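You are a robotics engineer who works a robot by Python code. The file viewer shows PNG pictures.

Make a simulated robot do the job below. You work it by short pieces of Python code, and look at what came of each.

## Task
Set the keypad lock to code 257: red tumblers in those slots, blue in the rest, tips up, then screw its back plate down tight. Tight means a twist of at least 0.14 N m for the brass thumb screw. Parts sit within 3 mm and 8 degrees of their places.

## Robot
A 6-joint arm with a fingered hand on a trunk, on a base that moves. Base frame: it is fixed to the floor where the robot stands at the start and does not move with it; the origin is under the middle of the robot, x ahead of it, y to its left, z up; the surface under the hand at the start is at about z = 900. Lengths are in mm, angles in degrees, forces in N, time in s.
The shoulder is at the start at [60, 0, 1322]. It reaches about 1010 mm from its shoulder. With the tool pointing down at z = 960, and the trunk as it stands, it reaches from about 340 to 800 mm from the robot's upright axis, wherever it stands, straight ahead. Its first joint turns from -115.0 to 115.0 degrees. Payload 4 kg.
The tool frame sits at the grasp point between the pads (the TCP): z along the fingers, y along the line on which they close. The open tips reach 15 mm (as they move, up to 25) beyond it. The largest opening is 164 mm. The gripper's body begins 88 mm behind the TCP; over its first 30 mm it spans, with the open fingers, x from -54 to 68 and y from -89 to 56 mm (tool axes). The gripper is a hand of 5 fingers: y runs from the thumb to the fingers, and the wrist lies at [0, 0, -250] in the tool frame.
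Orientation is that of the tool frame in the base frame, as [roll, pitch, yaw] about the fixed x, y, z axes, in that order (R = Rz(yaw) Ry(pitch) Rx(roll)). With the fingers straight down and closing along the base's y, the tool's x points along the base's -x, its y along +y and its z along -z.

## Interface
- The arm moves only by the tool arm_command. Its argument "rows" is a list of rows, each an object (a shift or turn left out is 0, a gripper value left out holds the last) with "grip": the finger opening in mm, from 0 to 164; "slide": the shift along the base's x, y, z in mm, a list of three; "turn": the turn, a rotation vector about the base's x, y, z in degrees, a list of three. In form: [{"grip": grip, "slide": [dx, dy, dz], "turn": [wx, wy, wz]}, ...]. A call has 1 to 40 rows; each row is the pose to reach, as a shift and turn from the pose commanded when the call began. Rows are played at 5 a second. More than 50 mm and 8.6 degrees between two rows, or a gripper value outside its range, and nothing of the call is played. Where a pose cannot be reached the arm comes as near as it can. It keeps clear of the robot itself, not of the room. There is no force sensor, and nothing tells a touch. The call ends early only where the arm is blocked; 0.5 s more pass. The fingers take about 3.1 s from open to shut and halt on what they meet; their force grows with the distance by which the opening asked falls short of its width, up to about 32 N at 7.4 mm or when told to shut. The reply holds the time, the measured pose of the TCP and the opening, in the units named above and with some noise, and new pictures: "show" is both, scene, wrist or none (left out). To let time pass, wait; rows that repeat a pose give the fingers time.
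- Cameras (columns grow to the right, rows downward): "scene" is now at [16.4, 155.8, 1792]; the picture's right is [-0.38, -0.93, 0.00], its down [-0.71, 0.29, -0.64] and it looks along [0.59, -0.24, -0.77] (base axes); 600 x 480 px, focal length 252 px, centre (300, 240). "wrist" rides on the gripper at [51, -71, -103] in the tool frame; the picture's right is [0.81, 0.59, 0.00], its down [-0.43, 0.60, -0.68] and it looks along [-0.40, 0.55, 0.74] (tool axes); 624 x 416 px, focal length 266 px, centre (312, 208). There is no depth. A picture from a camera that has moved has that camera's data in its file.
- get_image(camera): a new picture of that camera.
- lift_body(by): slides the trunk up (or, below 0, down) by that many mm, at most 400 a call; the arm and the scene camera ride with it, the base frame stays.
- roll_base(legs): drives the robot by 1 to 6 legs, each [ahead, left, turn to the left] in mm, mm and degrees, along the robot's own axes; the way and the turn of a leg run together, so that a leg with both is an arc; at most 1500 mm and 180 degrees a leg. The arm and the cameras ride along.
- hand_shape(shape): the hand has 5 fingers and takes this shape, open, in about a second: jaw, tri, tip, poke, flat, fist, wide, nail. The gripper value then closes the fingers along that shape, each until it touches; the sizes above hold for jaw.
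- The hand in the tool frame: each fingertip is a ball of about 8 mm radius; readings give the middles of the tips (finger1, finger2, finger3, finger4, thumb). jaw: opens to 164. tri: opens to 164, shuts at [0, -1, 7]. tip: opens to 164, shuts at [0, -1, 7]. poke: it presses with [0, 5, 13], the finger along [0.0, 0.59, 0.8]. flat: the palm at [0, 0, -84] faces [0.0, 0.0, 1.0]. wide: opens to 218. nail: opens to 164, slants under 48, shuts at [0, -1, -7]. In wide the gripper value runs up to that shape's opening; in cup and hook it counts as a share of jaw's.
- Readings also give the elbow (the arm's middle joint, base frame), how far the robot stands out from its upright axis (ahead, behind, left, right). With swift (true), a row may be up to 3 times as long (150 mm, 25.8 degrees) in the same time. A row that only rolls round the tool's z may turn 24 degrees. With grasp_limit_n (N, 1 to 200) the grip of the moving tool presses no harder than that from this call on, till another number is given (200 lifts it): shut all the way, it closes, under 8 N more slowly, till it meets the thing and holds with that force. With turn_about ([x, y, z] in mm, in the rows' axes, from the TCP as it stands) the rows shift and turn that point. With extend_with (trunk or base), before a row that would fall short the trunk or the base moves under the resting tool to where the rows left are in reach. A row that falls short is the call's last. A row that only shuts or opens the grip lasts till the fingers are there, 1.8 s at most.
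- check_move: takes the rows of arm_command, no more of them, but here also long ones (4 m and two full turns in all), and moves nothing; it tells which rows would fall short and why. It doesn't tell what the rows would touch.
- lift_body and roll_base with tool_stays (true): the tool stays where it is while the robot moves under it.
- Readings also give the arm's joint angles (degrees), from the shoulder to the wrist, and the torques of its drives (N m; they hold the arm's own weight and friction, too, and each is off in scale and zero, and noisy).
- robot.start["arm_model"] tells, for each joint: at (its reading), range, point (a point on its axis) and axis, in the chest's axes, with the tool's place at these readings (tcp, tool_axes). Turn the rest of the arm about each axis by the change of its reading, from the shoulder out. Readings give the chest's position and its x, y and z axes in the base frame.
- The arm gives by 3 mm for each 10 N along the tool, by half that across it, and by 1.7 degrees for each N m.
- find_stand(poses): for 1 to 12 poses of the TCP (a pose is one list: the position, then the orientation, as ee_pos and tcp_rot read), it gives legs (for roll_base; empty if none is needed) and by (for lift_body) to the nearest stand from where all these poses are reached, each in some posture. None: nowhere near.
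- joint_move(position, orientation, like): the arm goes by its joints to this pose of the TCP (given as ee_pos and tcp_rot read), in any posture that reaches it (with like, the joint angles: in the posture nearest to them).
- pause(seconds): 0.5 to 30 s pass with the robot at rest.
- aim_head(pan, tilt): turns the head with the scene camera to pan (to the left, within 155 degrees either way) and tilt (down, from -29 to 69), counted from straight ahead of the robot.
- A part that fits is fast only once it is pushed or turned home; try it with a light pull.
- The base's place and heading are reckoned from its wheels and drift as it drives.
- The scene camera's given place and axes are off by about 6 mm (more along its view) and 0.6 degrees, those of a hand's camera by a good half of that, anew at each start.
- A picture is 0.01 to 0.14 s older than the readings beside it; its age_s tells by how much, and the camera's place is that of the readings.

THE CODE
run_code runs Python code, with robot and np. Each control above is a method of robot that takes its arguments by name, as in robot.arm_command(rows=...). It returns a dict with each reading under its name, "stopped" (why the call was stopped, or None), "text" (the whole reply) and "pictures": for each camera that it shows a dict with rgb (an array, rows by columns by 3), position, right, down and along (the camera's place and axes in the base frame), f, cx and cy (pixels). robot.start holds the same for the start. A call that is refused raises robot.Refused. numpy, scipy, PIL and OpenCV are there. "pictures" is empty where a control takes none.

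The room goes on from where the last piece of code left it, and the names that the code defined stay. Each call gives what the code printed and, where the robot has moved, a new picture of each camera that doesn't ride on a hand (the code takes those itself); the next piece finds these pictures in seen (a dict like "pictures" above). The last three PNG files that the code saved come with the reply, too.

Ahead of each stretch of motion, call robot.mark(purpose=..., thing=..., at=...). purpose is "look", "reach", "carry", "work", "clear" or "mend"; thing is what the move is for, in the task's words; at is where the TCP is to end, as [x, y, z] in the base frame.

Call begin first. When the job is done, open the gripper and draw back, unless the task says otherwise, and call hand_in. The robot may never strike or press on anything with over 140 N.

Request:
begin()

```text
The code runs in /workdir/runs/start0.
t: 0.0
ee_pos: [503.8, -126.2, 1235.5]
tcp_rot: [-179.9, -0.1, -180.0]
grip_width: 164.0
shape: jaw
fingertips: [[85.2, -28.2, 6.8], [52.5, 72.5, 6.9], [-52.8, 73.7, 7.9], [-84.7, -28.2, 7.1], [-0.4, -90.4, 7.6]]
joint angles: [16.0, 9.3, 0.0, 112.3, 0.0, 58.4, -106.0]
joint torques: [0.72, -17.85, 0.18, -13.86, -0.02, 0.12, 0.04]
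elbow: [153.5, -26.7, 1665.6]
trunk travel left (down, up): [-850.0, 140.0]
robot x, y, heading: [1.9, -0.6, -0.2]
stands out: [600.0, 308.0, 308.0, 308.0]
chest position: [1.4, 1.1, 1321.1]
chest axes: [[1.0, 0.0, -0.001], [0.0, 1.0, -0.0004], [0.001, 0.0004, 1.0]]
head pan, tilt: [-22.2, 50.3]
at 0 s; pictures: scene
```

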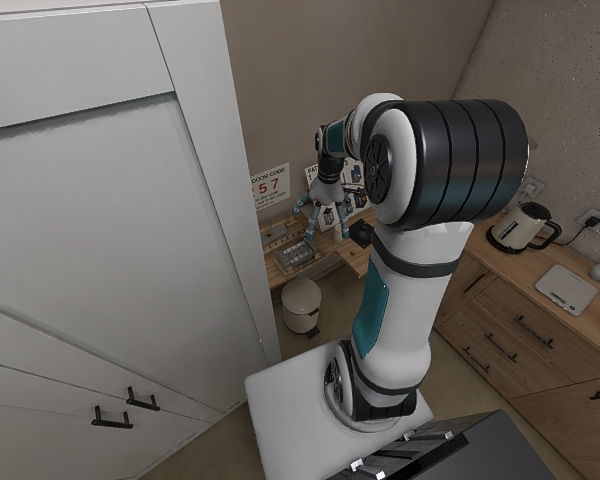

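```python
from PIL import Image
import json
print(robot.start.keys())
print(robot.start['arm_model'])
def save(p,name,scale=1,crop=None):
    im=Image.fromarray(np.asarray(p['rgb']).astype(np.uint8))
    if crop: im=im.crop(crop)
    if scale!=1: im=im.resize((int(im.width*scale),int(im.height*scale)),Image.LANCZOS)
    im.save(name)
r=robot.get_image(camera='wrist')
print(r['text'])
w0=r['pictures']['wrist']
print({k:v for k,v in w0.items() if k!='rgb'})
save(w0,'w0.png',2)
s0=robot.get_image(camera='scene')['pictures']['scene']
save(s0,'s0.png',6,(230,140,410,300))
print({k:v for k,v in s0.items() if k!='rgb'})
```

```text
dict_keys(['stopped', 'text', 't', 'ee_pos', 'tcp_rot', 'grip_width', 'shape', 'fingertips', 'joint angles', 'joint torques', 'elbow', 'trunk travel left (down, up)', 'robot x, y, heading', 'stands out', 'chest position', 'chest axes', 'head pan, tilt', 'pictures', 'arm_model'])
{'at': [16.02, 9.27, 0.0, 112.3, -0.01, 58.43, -106.01], 'range': [[-112.0, 112.0], [-18.0, 155.0], [0.0, 0.0], [2.0, 147.0], [-164.0, 164.0], [-81.0, 81.0], [-172.0, 172.0]], 'point': [[58.7, -0.5, -99.6], [58.6, -0.6, 0.4], [74.9, -5.3, 104.9], [149.9, -27.0, 342.3], [275.4, -63.0, 307.9], [500.7, -127.6, 164.2], [500.8, -127.6, 94.2]], 'axis': [[0.001, 0.0004, -1.0], [0.2759, 0.9612, 0.0007], [0.0, 0.0, 0.0], [0.2759, 0.9612, 0.0007], [0.8194, -0.2348, -0.5229], [0.2759, 0.9612, 0.0006], [0.001, 0.0004, -1.0]], 'slides': [False, False, False, False, False, False, False], 'tcp': [500.9, -127.5, -85.8], 'tool_axes': [[-1.0, 0.0001, -0.001], [0.0, 1.0, 0.0004], [0.001, 0.0004, -1.0]]}
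taken
{'position': array([ 453.5, -196.5, 1338.4]), 'right': array([-0.8099,  0.5866,  0.0013]), 'down': array([0.4324, 0.5954, 0.6771]), 'along': array([ 0.3964,  0.549 , -0.7359]), 'f': 265.6, 'cx': 312.0, 'cy': 208.0, 'age_s': 0.025}
{'position': array([  16.4,  155.8, 1792. ]), 'right': array([-3.776e-01, -9.260e-01,  8.000e-04]), 'down': array([-0.7134,  0.2904, -0.6378]), 'along': array([ 0.5904, -0.2414, -0.7702]), 'f': 251.6, 'cx': 300.0, 'cy': 240.0, 'age_s': 0.05}
at 0 s; pictures: w0.png, s0.png
```

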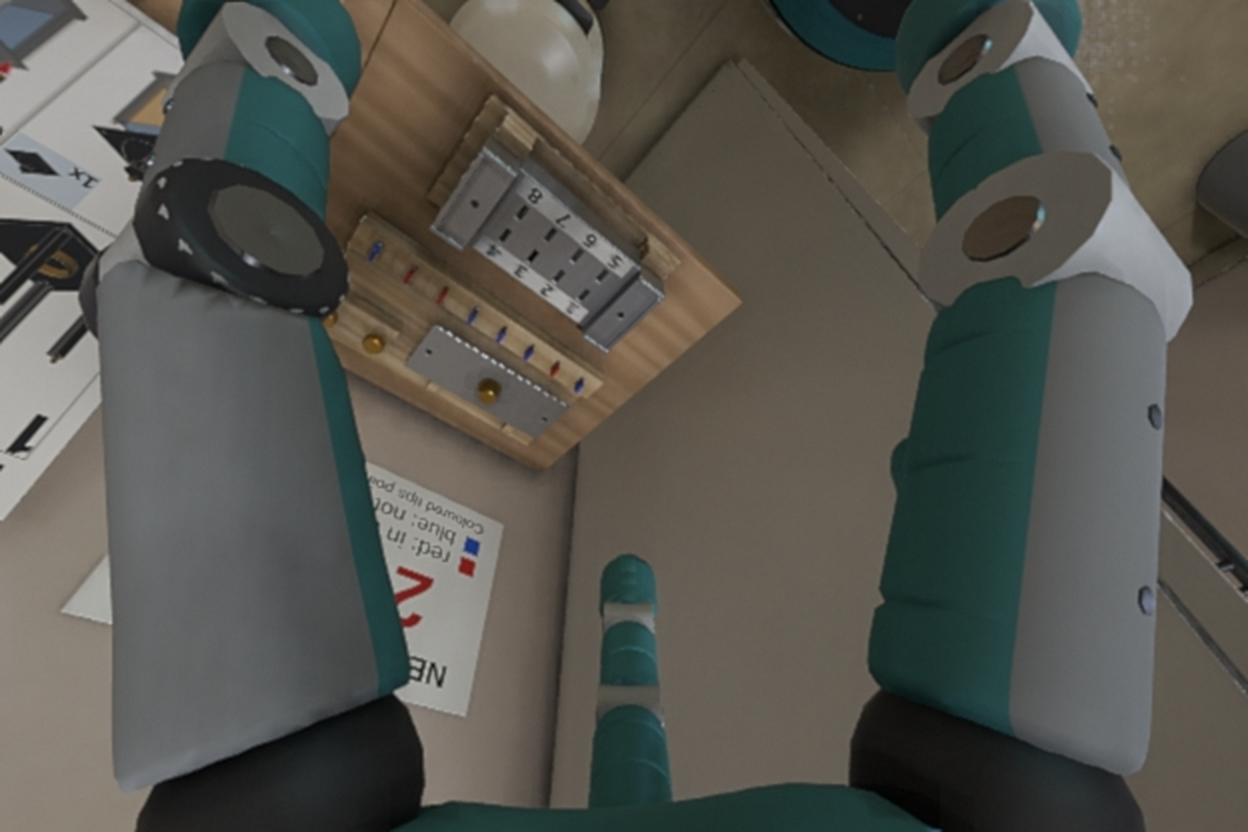

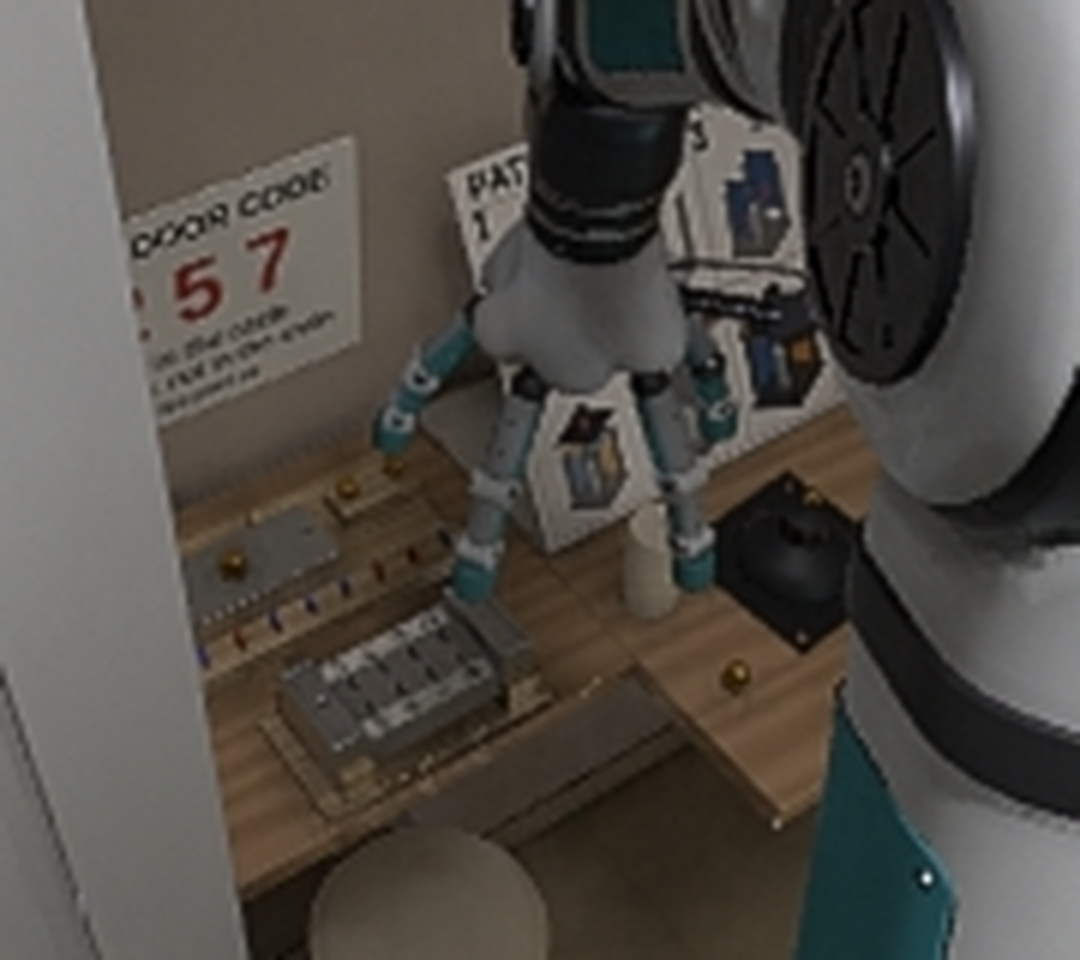

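```python
import cv2
from scipy.spatial.transform import Rotation as Rot
def grab(cam='wrist',n=4):
    ps=[robot.get_image(camera=cam)['pictures'][cam] for i in range(n)]
    p=dict(ps[-1]); p['rgb']=np.mean([q['rgb'].astype(float) for q in ps],0)
    for k in ['position','right','down','along']:
        p[k]=np.mean([q[k] for q in ps],0)
    return p
def ray(p,u,v):
    d=p['along']+p['right']*(u-p['cx'])/p['f']+p['down']*(v-p['cy'])/p['f']
    return d/np.linalg.norm(d)
def hit(p,u,v,z):
    d=ray(p,u,v); return p['position']+d*(z-p['position'][2])/d[2]
def proj(p,X):
    d=np.asarray(X,float)-p['position']
    z=d@p['along']
    return np.stack([p['cx']+p['f']*(d@p['right'])/z,p['cy']+p['f']*(d@p['down'])/z],-1)
def ortho(p,z,x0,x1,y0,y1,s=4,name=None,grid=20):
    # picture: up = +x, left = +y
    xs=x1-(np.arange(int((x1-x0)*s))+.5)/s; ys=y1-(np.arange(int((y1-y0)*s))+.5)/s
    X,Y=np.meshgrid(xs,ys,indexing='ij')
    uv=proj(p,np.stack([X,Y,np.full_like(X,z)],-1)).astype(np.float32)
    im=cv2.remap(np.asarray(p['rgb'],np.float32),uv[...,0]-.5,uv[...,1]-.5,cv2.INTER_CUBIC)
    im=np.clip(im,0,255).astype(np.uint8).copy()
    if grid:
        for x in range(int(np.ceil(x0/grid))*grid,int(x1)+1,grid):
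            r=int((x1-x)*s); cv2.line(im,(0,r),(8,r),(255,255,0),1); cv2.putText(im,str(x),(10,r+4),0,0.4,(255,255,0),1)
            for y in range(int(np.ceil(y0/grid))*grid,int(y1)+1,grid):
                cv2.circle(im,(int((y1-y)*s),r),1,(0,255,255),-1)
        for y in range(int(np.ceil(y0/grid))*grid,int(y1)+1,grid):
            c=int((y1-y)*s); cv2.line(im,(c,0),(c,8),(255,255,0),1); cv2.putText(im,str(y),(c-12,20),0,0.4,(255,255,0),1)
    if name: Image.fromarray(im).save(name)
    return im
w0=grab('wrist',8); s0=grab('scene',8)
save(w0,'a.png',6,(150,30,390,250))
ortho(w0,900,380,760,-250,120,3,'b.png')
ortho(s0,900,380,760,-250,120,3,'c.png');
```

```text
at 0 s; pictures: a.png, b.png, c.png
```

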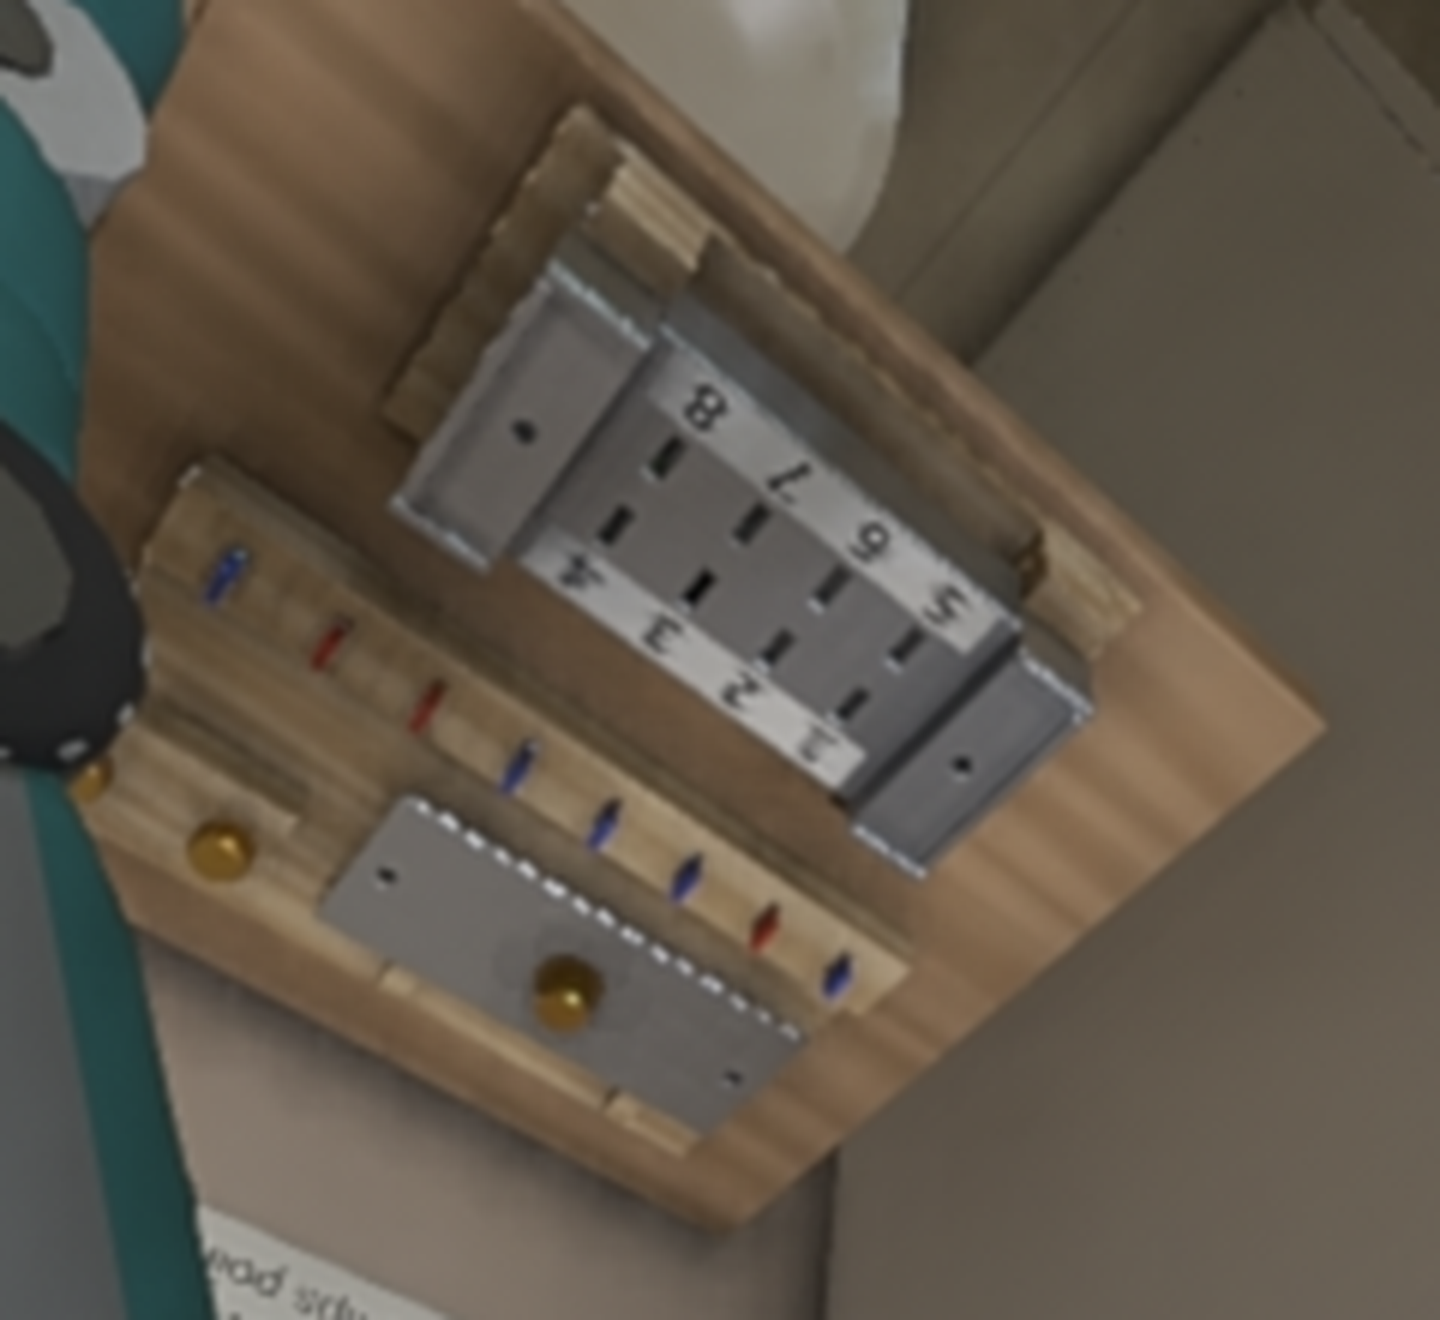

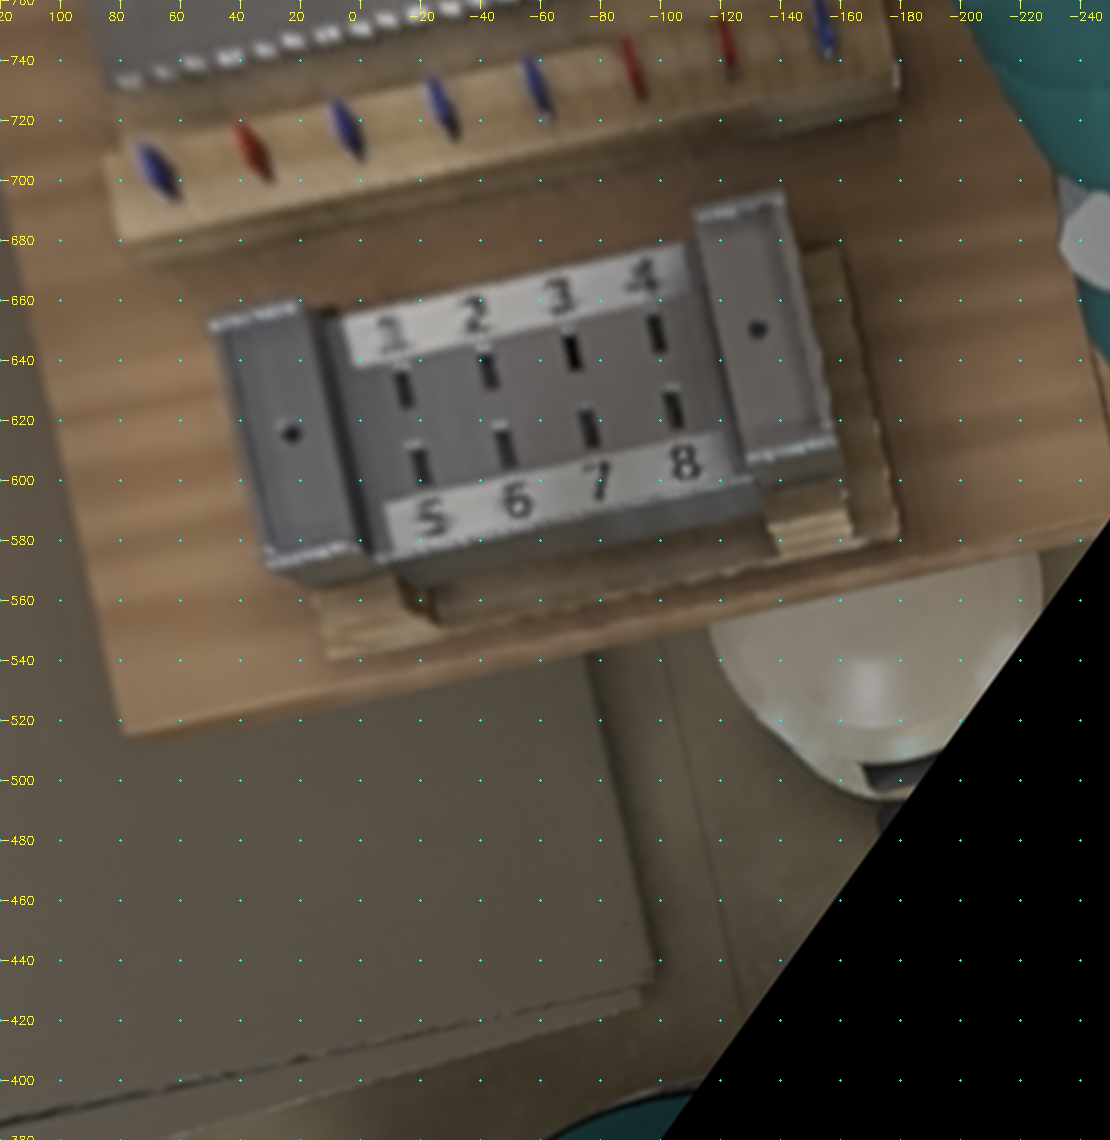

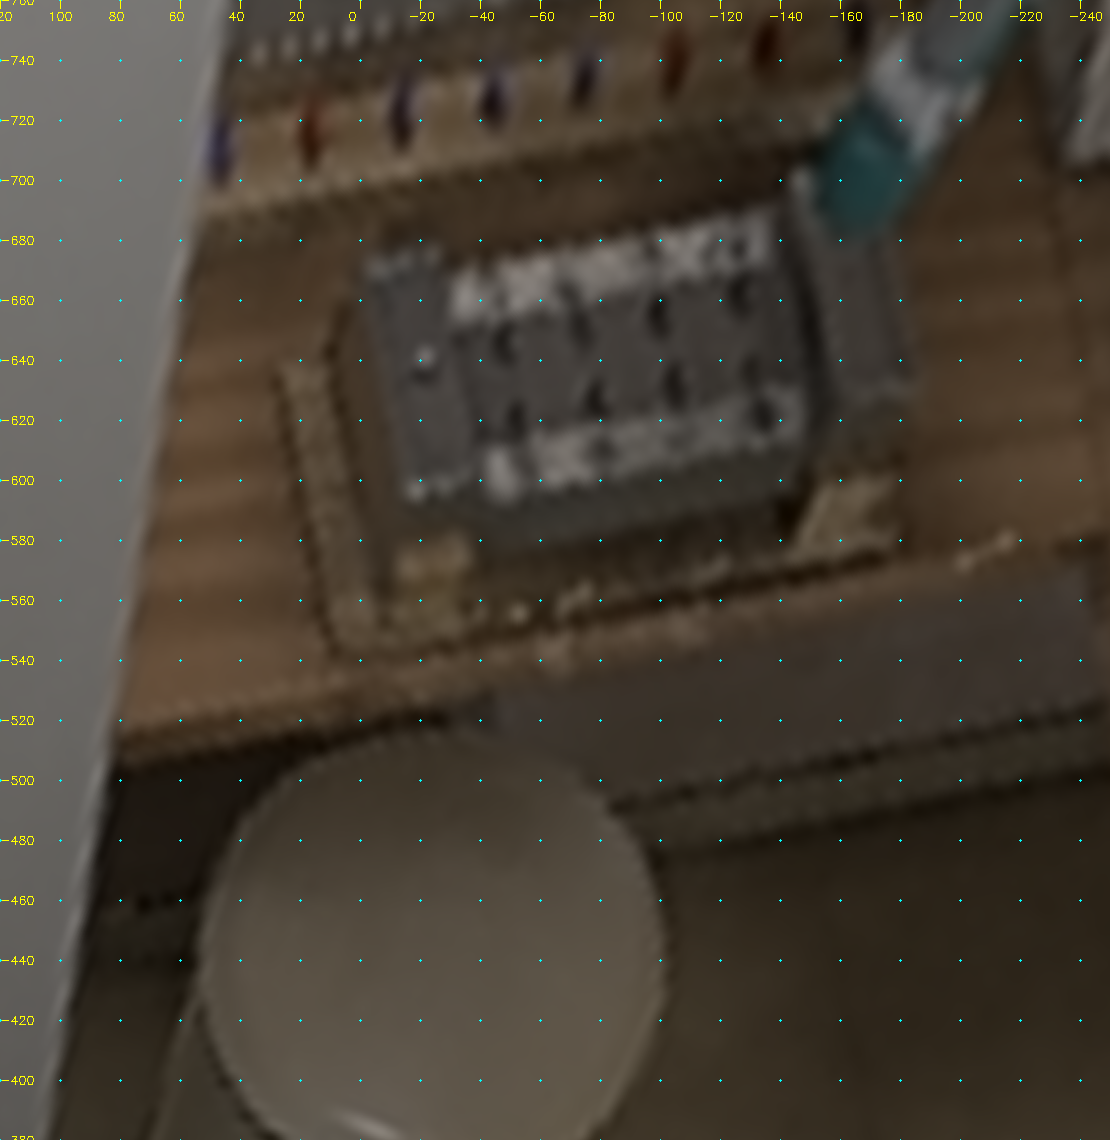

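```python
def tri(obs):
    A=np.zeros((3,3));b=np.zeros(3)
    for o,d in obs:
        M=np.eye(3)-np.outer(d,d);A+=M;b+=M@o
    X=np.linalg.solve(A,b)
    return X,[round(float(np.linalg.norm((np.eye(3)-np.outer(d,d))@(X-o))),2) for o,d in obs]
def thru(p,xy,z=900):
    d=np.array([xy[0],xy[1],z])-p['position'];return p['position'],d/np.linalg.norm(d)
for n,a,b in [('holeL',(615.5,23),(637,-21)),('s1',(631,-14.5),(647,-48)),('s8',(623,-104),(636,-131)),('basecorner',(541,11),(542,9)),('t1',(710,71),(718,46)),('t2',(719,40),(726,16))]:
    print(n,tri([thru(w0,a),thru(s0,b)]))
ortho(w0,920,640,900,-280,130,3,'b.png')
ortho(s0,920,640,900,-280,130,3,'c.png');
save(s0,'a.png',2.5)
```

```text
holeL (array([592.42836517,  -8.53088477, 963.44277398]), [0.38, 0.38])
s1 (array([609.97734002, -36.10446312, 952.19260306]), [0.11, 0.11])
s8 (array([ 603.07034941, -114.90284995,  949.00605406]), [1.04, 1.04])
basecorner (array([540.32827743,   9.52812046, 902.98739646]), [0.09, 0.09])
t1 (array([690.29659142,  50.18702035, 934.5243311 ]), [0.44, 0.44])
t2 (array([698.2234199 ,  21.40744111, 934.63884038]), [0.18, 0.18])
at 0 s; pictures: b.png, c.png, a.png
```

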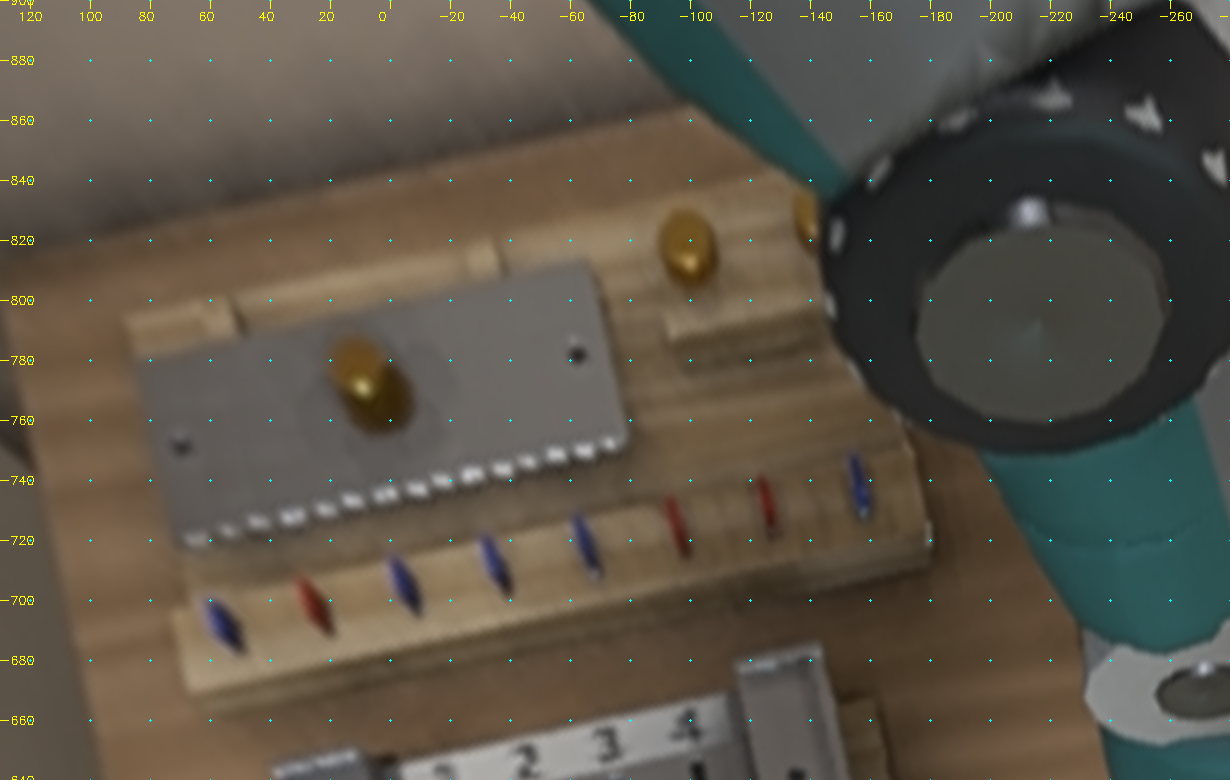

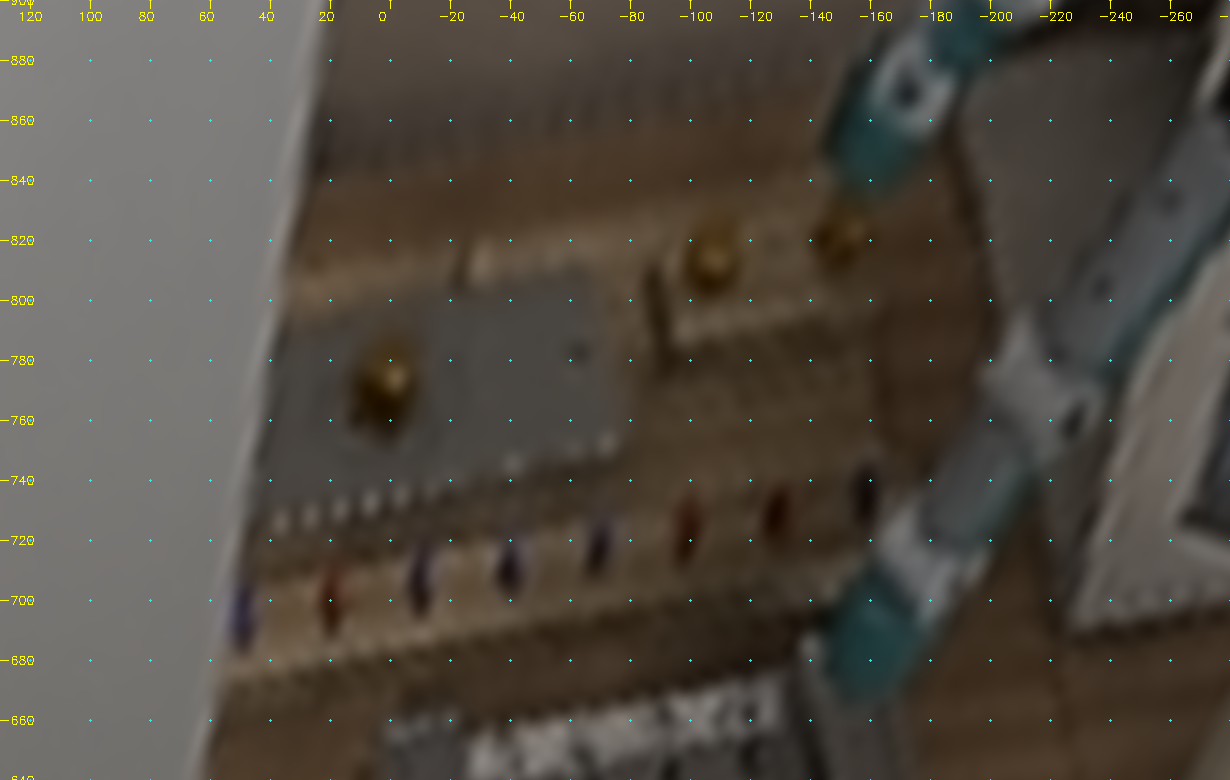

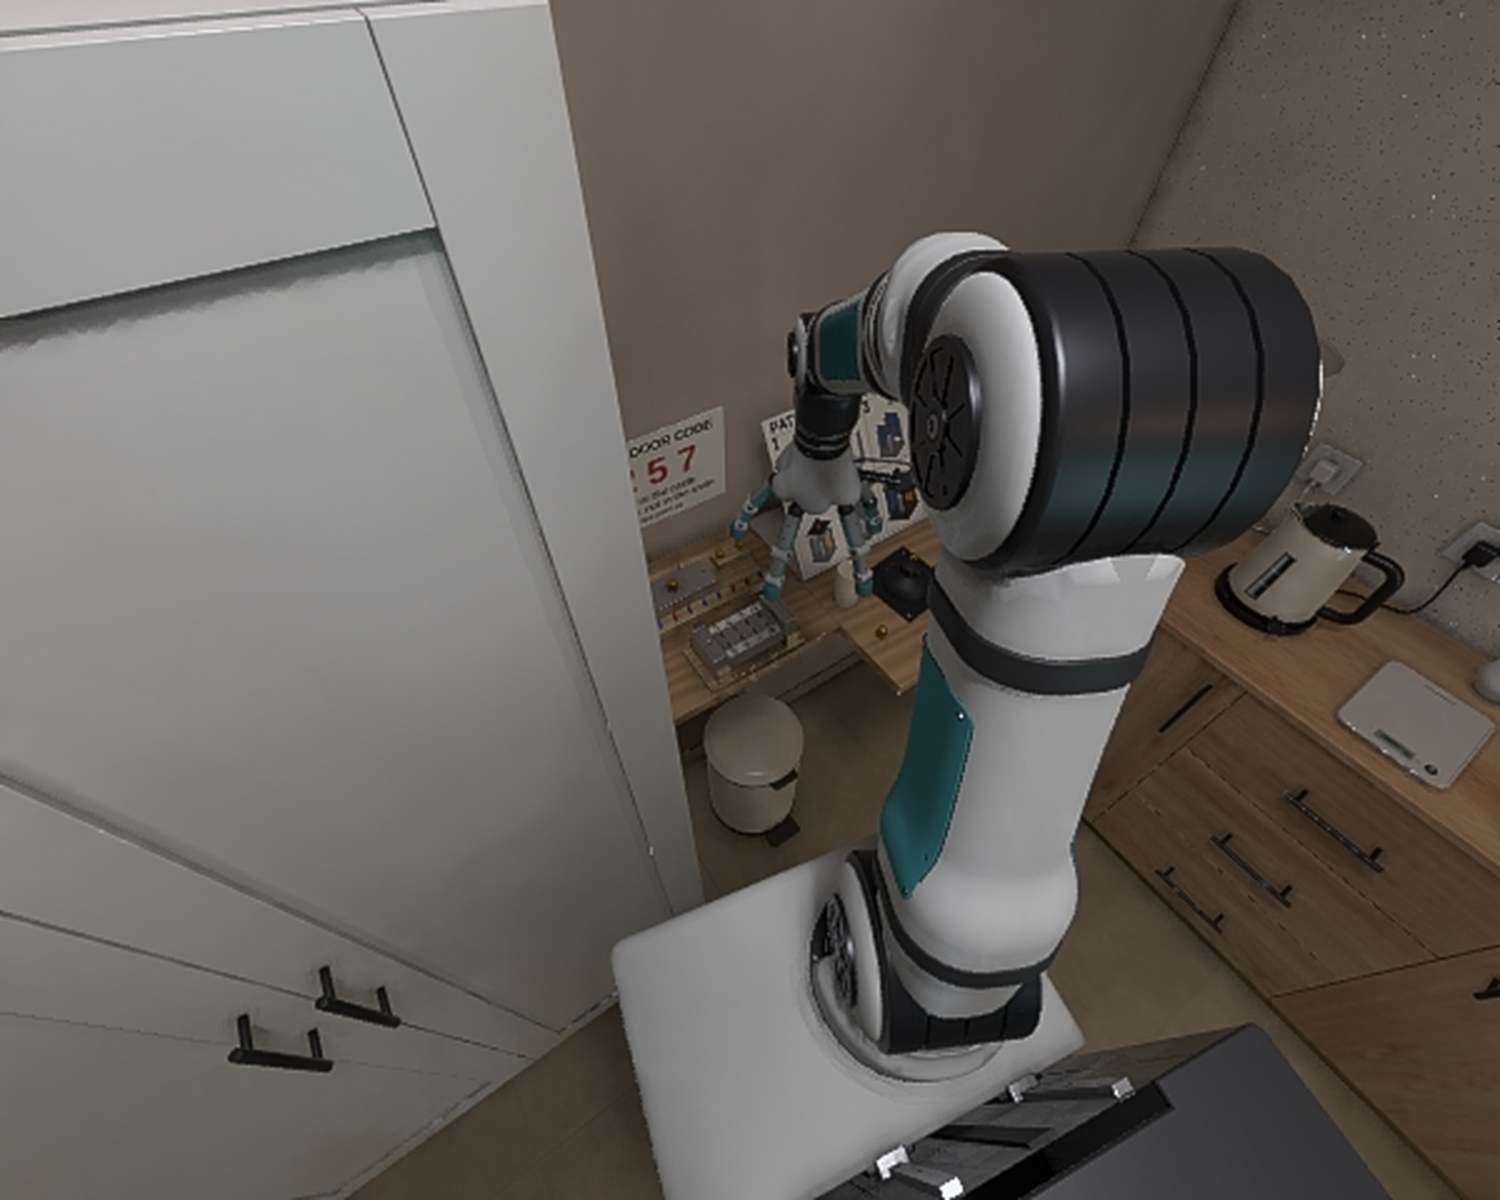

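```python
np.set_printoptions(precision=1,suppress=True)
print('table back-left',hit(w0,543/2,468/2,900),'front-left',hit(w0,742/2,302/2,900), 'back', hit(w0,340/2,366/2,900))
print('cab floor front',hit(w0,737/2,60/2,0),'cab floor',hit(w0,625/2,178/2,0))
for uv in [(578,450),(565,620),(552,800),(737,60),(830,180),(930,300)]:
    d=ray(w0,uv[0]/2,uv[1]/2); print(uv,np.degrees(np.arctan2(d[1],d[0])),d)
# scene: cabinet edge
for uv in [(550,2),(620,420),(700,890)]:
    d=ray(s0,uv[0]/2.5,uv[1]/2.5); print(uv,np.degrees(np.arctan2(d[1],d[0])),d)
save(w0,'b.png',5,(20,200,300,416))
im=Image.open('b.png').rotate(180);im.save('b.png')
save(s0,'a.png',10,(240,150,340,290))
```

```text
table back-left [821.5 142.4 900. ] front-left [515.1  78.  900. ] back [885.5 -98.3 900. ]
cab floor front [379.6 112.7   0. ] cab floor [712.5 168.4   0. ]
(578, 450) 47.339470168221744 [ 0.5  0.5 -0.7]
(565, 620) 47.520789672551835 [ 0.6  0.7 -0.4]
(552, 800) 47.70322646480814 [ 0.7  0.7 -0.2]
(737, 60) 103.44260191542293 [-0.1  0.2 -1. ]
(830, 180) 102.10326991591923 [-0.1  0.4 -0.9]
(930, 300) 102.26686073327811 [-0.1  0.6 -0.8]
(550, 2) -9.124850477545403 [ 1.  -0.2 -0.1]
(620, 420) -8.673984989866394 [ 0.8 -0.1 -0.6]
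(700, 890) -6.633803802009032 [ 0.3 -0.  -1. ]
at 0 s; pictures: b.png, a.png
```

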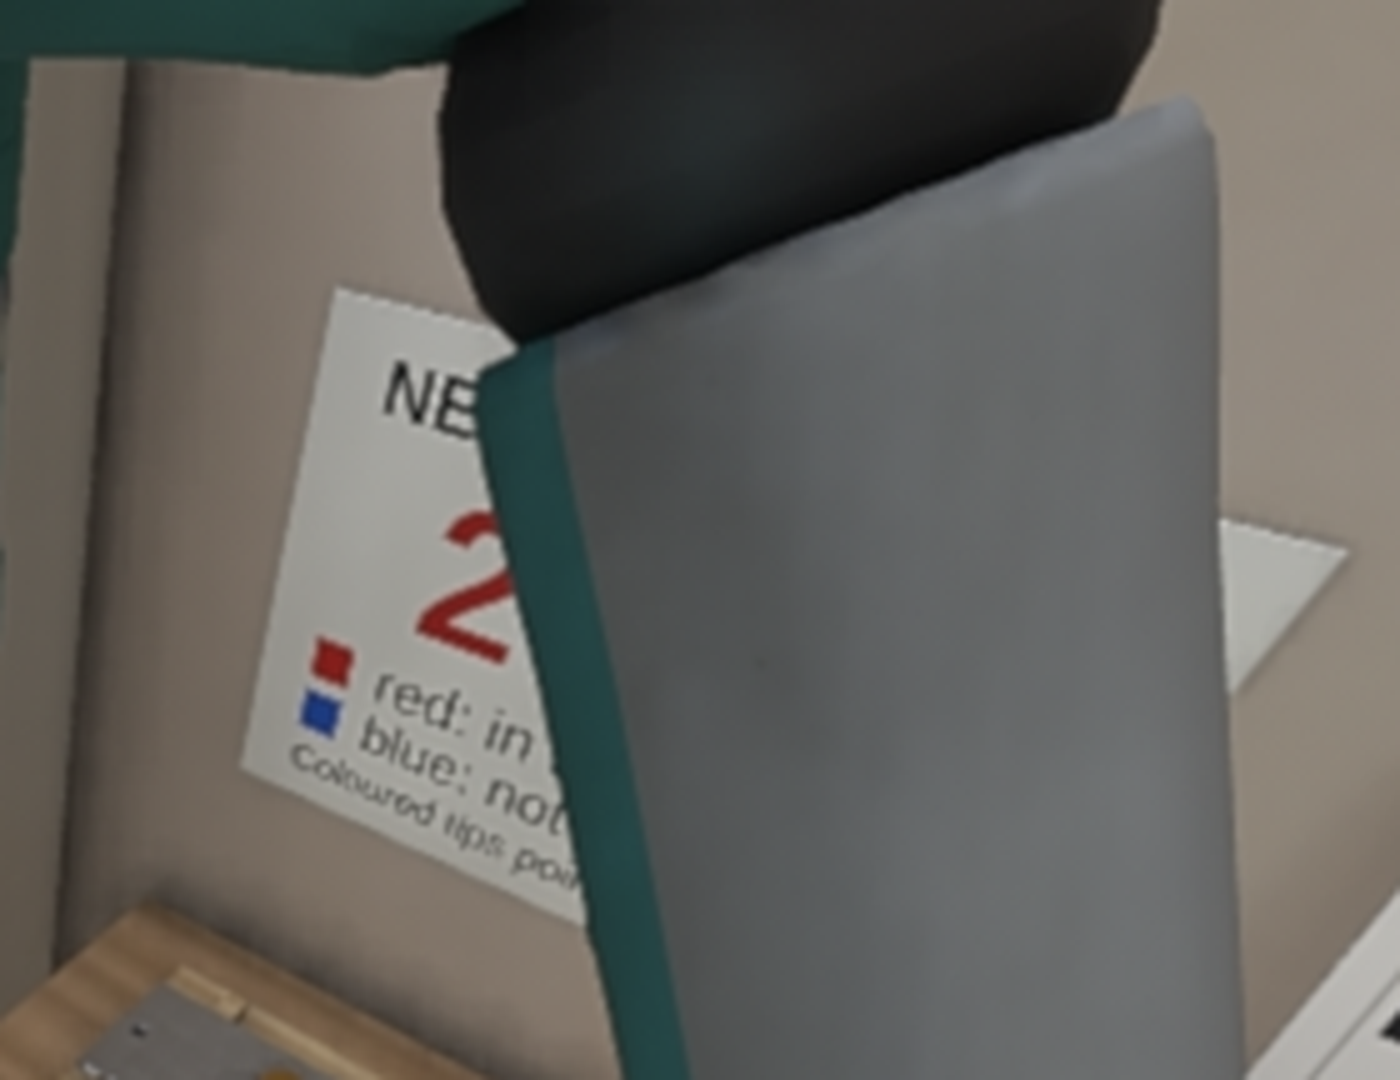

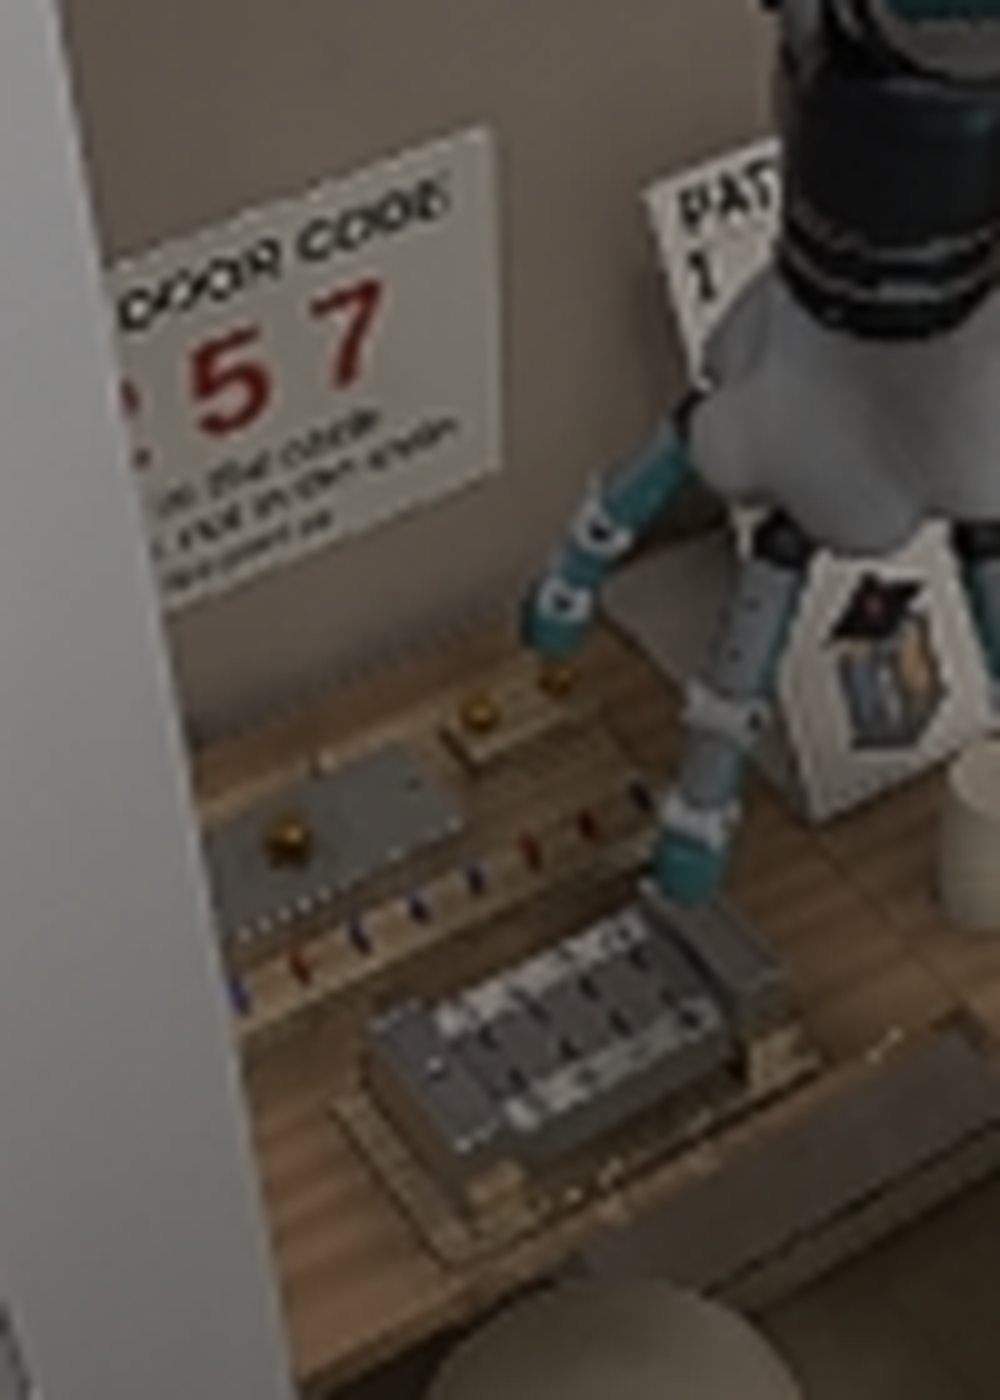

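```python
print('poster corner',tri([(w0['position'],ray(w0,31.5,305)),(s0['position'],ray(s0,289,162.6))]))
print('screw1',tri([thru(w0,(820,-99),920),thru(s0,(815,-107),920)]))
print('knob',tri([thru(w0,(778,11),920),thru(s0,(778,-1),920)]))
print('plate hole',tri([thru(w0,(781.5,-62.5),920),thru(s0,(783,-63),920)]))
print('bin',hit(s0,755/2.5,745/2.5,280),hit(s0,785/2.5,835/2.5,0))
for P in [[690,50,950],[735,-158,950],[765,3,945],[805,-105,940],[813,-145,940]]:
    print(P,robot.find_stand(poses=[P+[180,0,-167.7]])['text'])
robot.mark(purpose='reach',thing='blue tumbler',at=[690,50,945])
r=robot.hand_shape(shape='tip');print(r['text'])
save(grab('wrist',2),'a.png',2)
```

```text
poster corner (array([ 888.6, -150.8, 1186.7]), [0.56, 0.56])
screw1 (array([ 804.3, -102.9,  934.7]), [2.08, 2.08])
knob (array([763.7,   2.1, 937.3]), [0.66, 0.66])
plate hole (array([781.3, -62.7, 921.2]), [0.54, 0.54])
bin [ 713.6 -143.9  280. ] [ 554.6 -171.9    0. ]
[690, 50, 950] legs: [[75.0, -75.0, 0.0]]
by: 0.0
[735, -158, 950] legs: [[75.0, -75.0, 0.0]]
by: -100.0
[765, 3, 945] legs: [[150.0, -150.0, 0.0]]
by: 0.0
[805, -105, 940] legs: [[150.0, -150.0, 0.0]]
by: 0.0
[813, -145, 940] legs: [[150.0, -150.0, 0.0]]
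by: -100.0
t: 0.9
ee_pos: [503.8, -126.2, 1235.7]
tcp_rot: [-179.8, -0.1, -180.0]
grip_width: 164.0
shape: tip
fingertips: [[110.9, -36.2, -9.8], [52.5, 72.5, 6.9], [-52.8, 73.7, 7.9], [-111.0, -35.7, -9.7], [-0.4, -90.4, 7.6]]
joint angles: [16.0, 9.3, 0.0, 112.2, -0.1, 58.5, -106.0]
joint torques: [0.8, -17.68, -0.09, -13.82, -0.04, 0.1, 0.01]
elbow: [153.5, -26.7, 1665.6]
trunk travel left (down, up): [-850.0, 140.0]
robot x, y, heading: [1.9, -0.6, -0.2]
stands out: [628.0, 308.0, 308.0, 308.0]
chest position: [1.4, 1.1, 1321.1]
chest axes: [[1.0, 0.0, -0.001], [0.0, 1.0, -0.0004], [0.001, 0.0004, 1.0]]
head pan, tilt: [-22.2, 50.3]
at 1 s; pictures: scene, a.png
```

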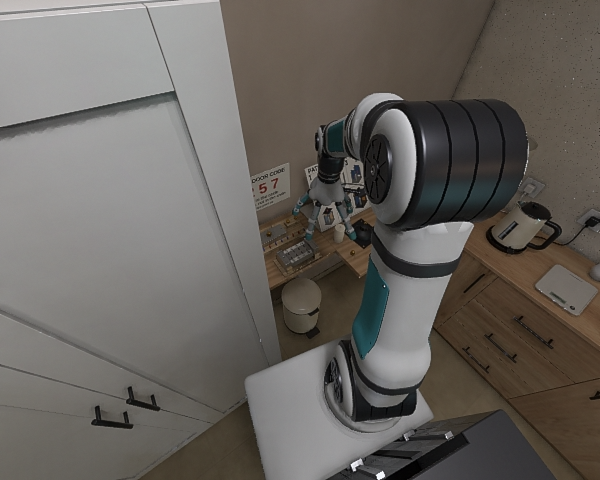

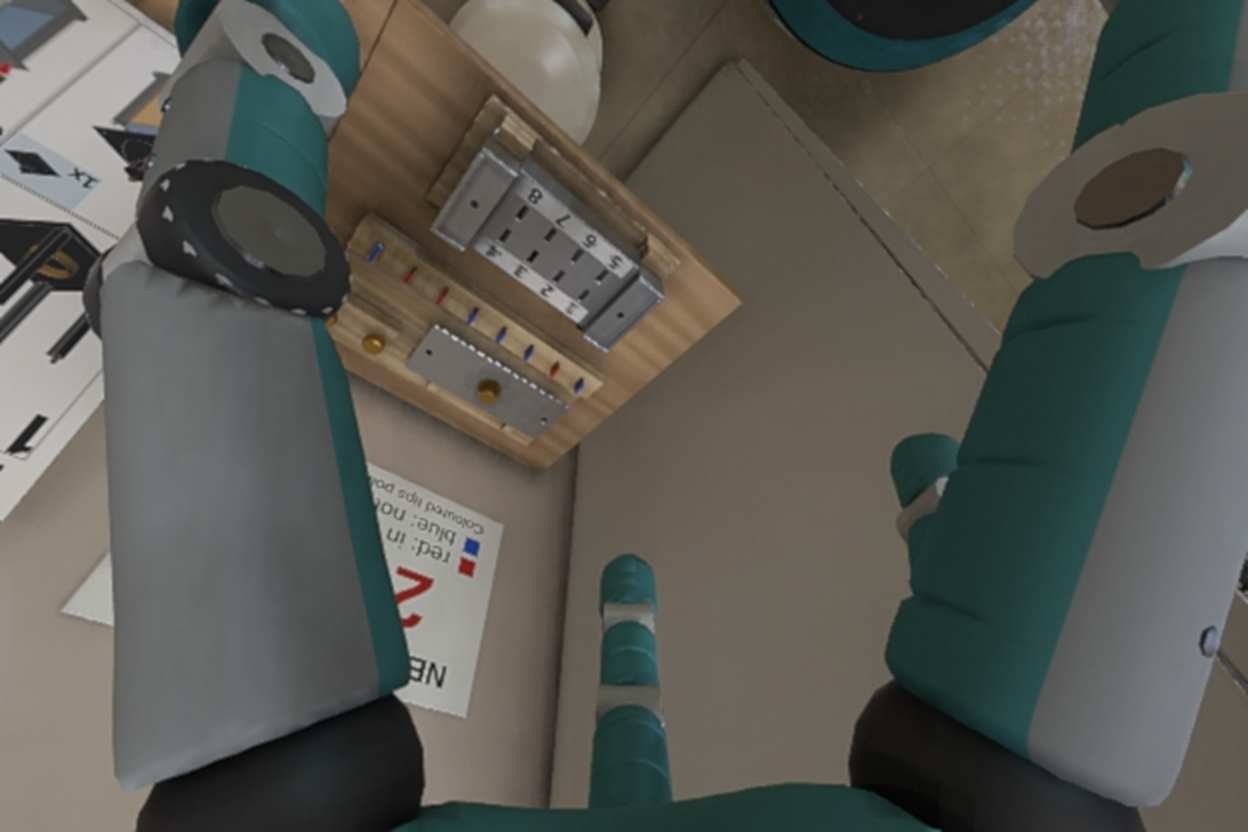

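```python
def Rt(rpy): return Rot.from_euler('xyz',rpy,degrees=True)
P0=np.array(r['ee_pos']);R0=Rt(r['tcp_rot'])
def chk(P,rpy):
    rv=(Rt(rpy)*R0.inv()).as_rotvec(degrees=True)
    return robot.check_move(rows=[{'slide':list(np.array(P)-P0),'turn':list(rv)}])['text']
for P in [[690,50,950],[735,-158,950],[765,3,945],[805,-105,940],[813,-145,940],[592,-8,980]]:
    print(P,chk(P,[180,0,-167.7]))
allp=[[690,50,950],[735,-158,950],[765,3,945],[805,-105,940],[813,-145,940],[592,-8,980],[620,-140,980],[813,-145,1000]]
print(robot.find_stand(poses=[P+[180,0,-167.7] for P in allp])['text'])
TH=np.radians(12.3)
U=np.array([np.cos(TH),np.sin(TH),0]);V=np.array([-np.sin(TH),np.cos(TH),0]);Z=np.array([0,0,1.])
def B(u,v,z): return U*u+V*v+Z*z
def T(X): X=np.asarray(X); return np.array([X@U,X@V,X[2]])
def orthoT(p,z,u0,u1,v0,v1,s=4,name=None,grid=10):
    us=u1-(np.arange(int((u1-u0)*s))+.5)/s; vs=v1-(np.arange(int((v1-v0)*s))+.5)/s
    A,Bv=np.meshgrid(us,vs,indexing='ij')
    X=A[...,None]*U+Bv[...,None]*V+Z*z
    uv=proj(p,X).astype(np.float32)
    im=cv2.remap(np.asarray(p['rgb'],np.float32),uv[...,0]-.5,uv[...,1]-.5,cv2.INTER_CUBIC)
    im=np.clip(im,0,255).astype(np.uint8).copy()
    if grid:
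        for x in range(int(np.ceil(u0/grid))*grid,int(u1)+1,grid):
            rr=int((u1-x)*s); cv2.line(im,(0,rr),(8,rr),(255,255,0),1); cv2.putText(im,str(x),(10,rr+4),0,0.4,(255,255,0),1)
            for y in range(int(np.ceil(v0/grid))*grid,int(v1)+1,grid):
                cv2.circle(im,(int((v1-y)*s),rr),1,(0,255,255),-1)
        for y in range(int(np.ceil(v0/grid))*grid,int(v1)+1,grid):
            c=int((v1-y)*s); cv2.line(im,(c,0),(c,8),(255,255,0),1); cv2.putText(im,str(y),(c-16,20),0,0.35,(255,255,0),1)
    if name: Image.fromarray(im).save(name)
    return im
orthoT(w0,951,520,640,-310,-100,6,'a.png')
orthoT(w0,921,650,820,-340,-60,5,'b.png')
ortho(s0,0,250,1100,-900,200,1,'c.png',100);
```

```text
[690, 50, 950] every row is in reach
fingertips at the last pose, as now bent (base frame): [[588.0, -10.0, 959.0], [621.0, 109.0, 943.0], [725.0, 132.0, 943.0], [805.0, 38.0, 960.0], [708.0, -39.0, 942.0]]
[735, -158, 950] every row is in reach
fingertips at the last pose, as now bent (base frame): [[633.0, -218.0, 959.0], [666.0, -99.0, 943.0], [770.0, -76.0, 943.0], [850.0, -170.0, 960.0], [753.0, -247.0, 942.0]]
[765, 3, 945] every row is in reach
fingertips at the last pose, as now bent (base frame): [[663.0, -57.0, 954.0], [696.0, 62.0, 938.0], [800.0, 85.0, 938.0], [880.0, -9.0, 955.0], [783.0, -86.0, 937.0]]
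[805, -105, 940] every row is in reach
fingertips at the last pose, as now bent (base frame): [[703.0, -165.0, 949.0], [736.0, -46.0, 933.0], [840.0, -23.0, 933.0], [920.0, -117.0, 950.0], [823.0, -194.0, 932.0]]
[813, -145, 940] would fall short: row 1 (row 1: the arm is stretched; short by 19.0 mm and 1.0 degrees; no clear posture reaches the last pose from here; it does with the base 100.0 mm ahead and 0.0 to the left; it does with the tool turned by [6.0, -29.0, 0.0] degrees about the base axes; with extend_with the robot looks for a place from which the rows are in reach)
fingertips at the last pose, as now bent (base frame): [[711.0, -205.0, 949.0], [744.0, -86.0, 933.0], [848.0, -63.0, 933.0], [928.0, -157.0, 950.0], [831.0, -234.0, 932.0]]
[592, -8, 980] every row is in reach
fingertips at the last pose, as now bent (base frame): [[490.0, -68.0, 989.0], [523.0, 51.0, 973.0], [627.0, 74.0, 973.0], [707.0, -20.0, 990.0], [610.0, -97.0, 972.0]]
legs: [[150.0, -150.0, 0.0]]
by: 0.0
at 1 s; pictures: scene, a.png, b.png, c.png
```

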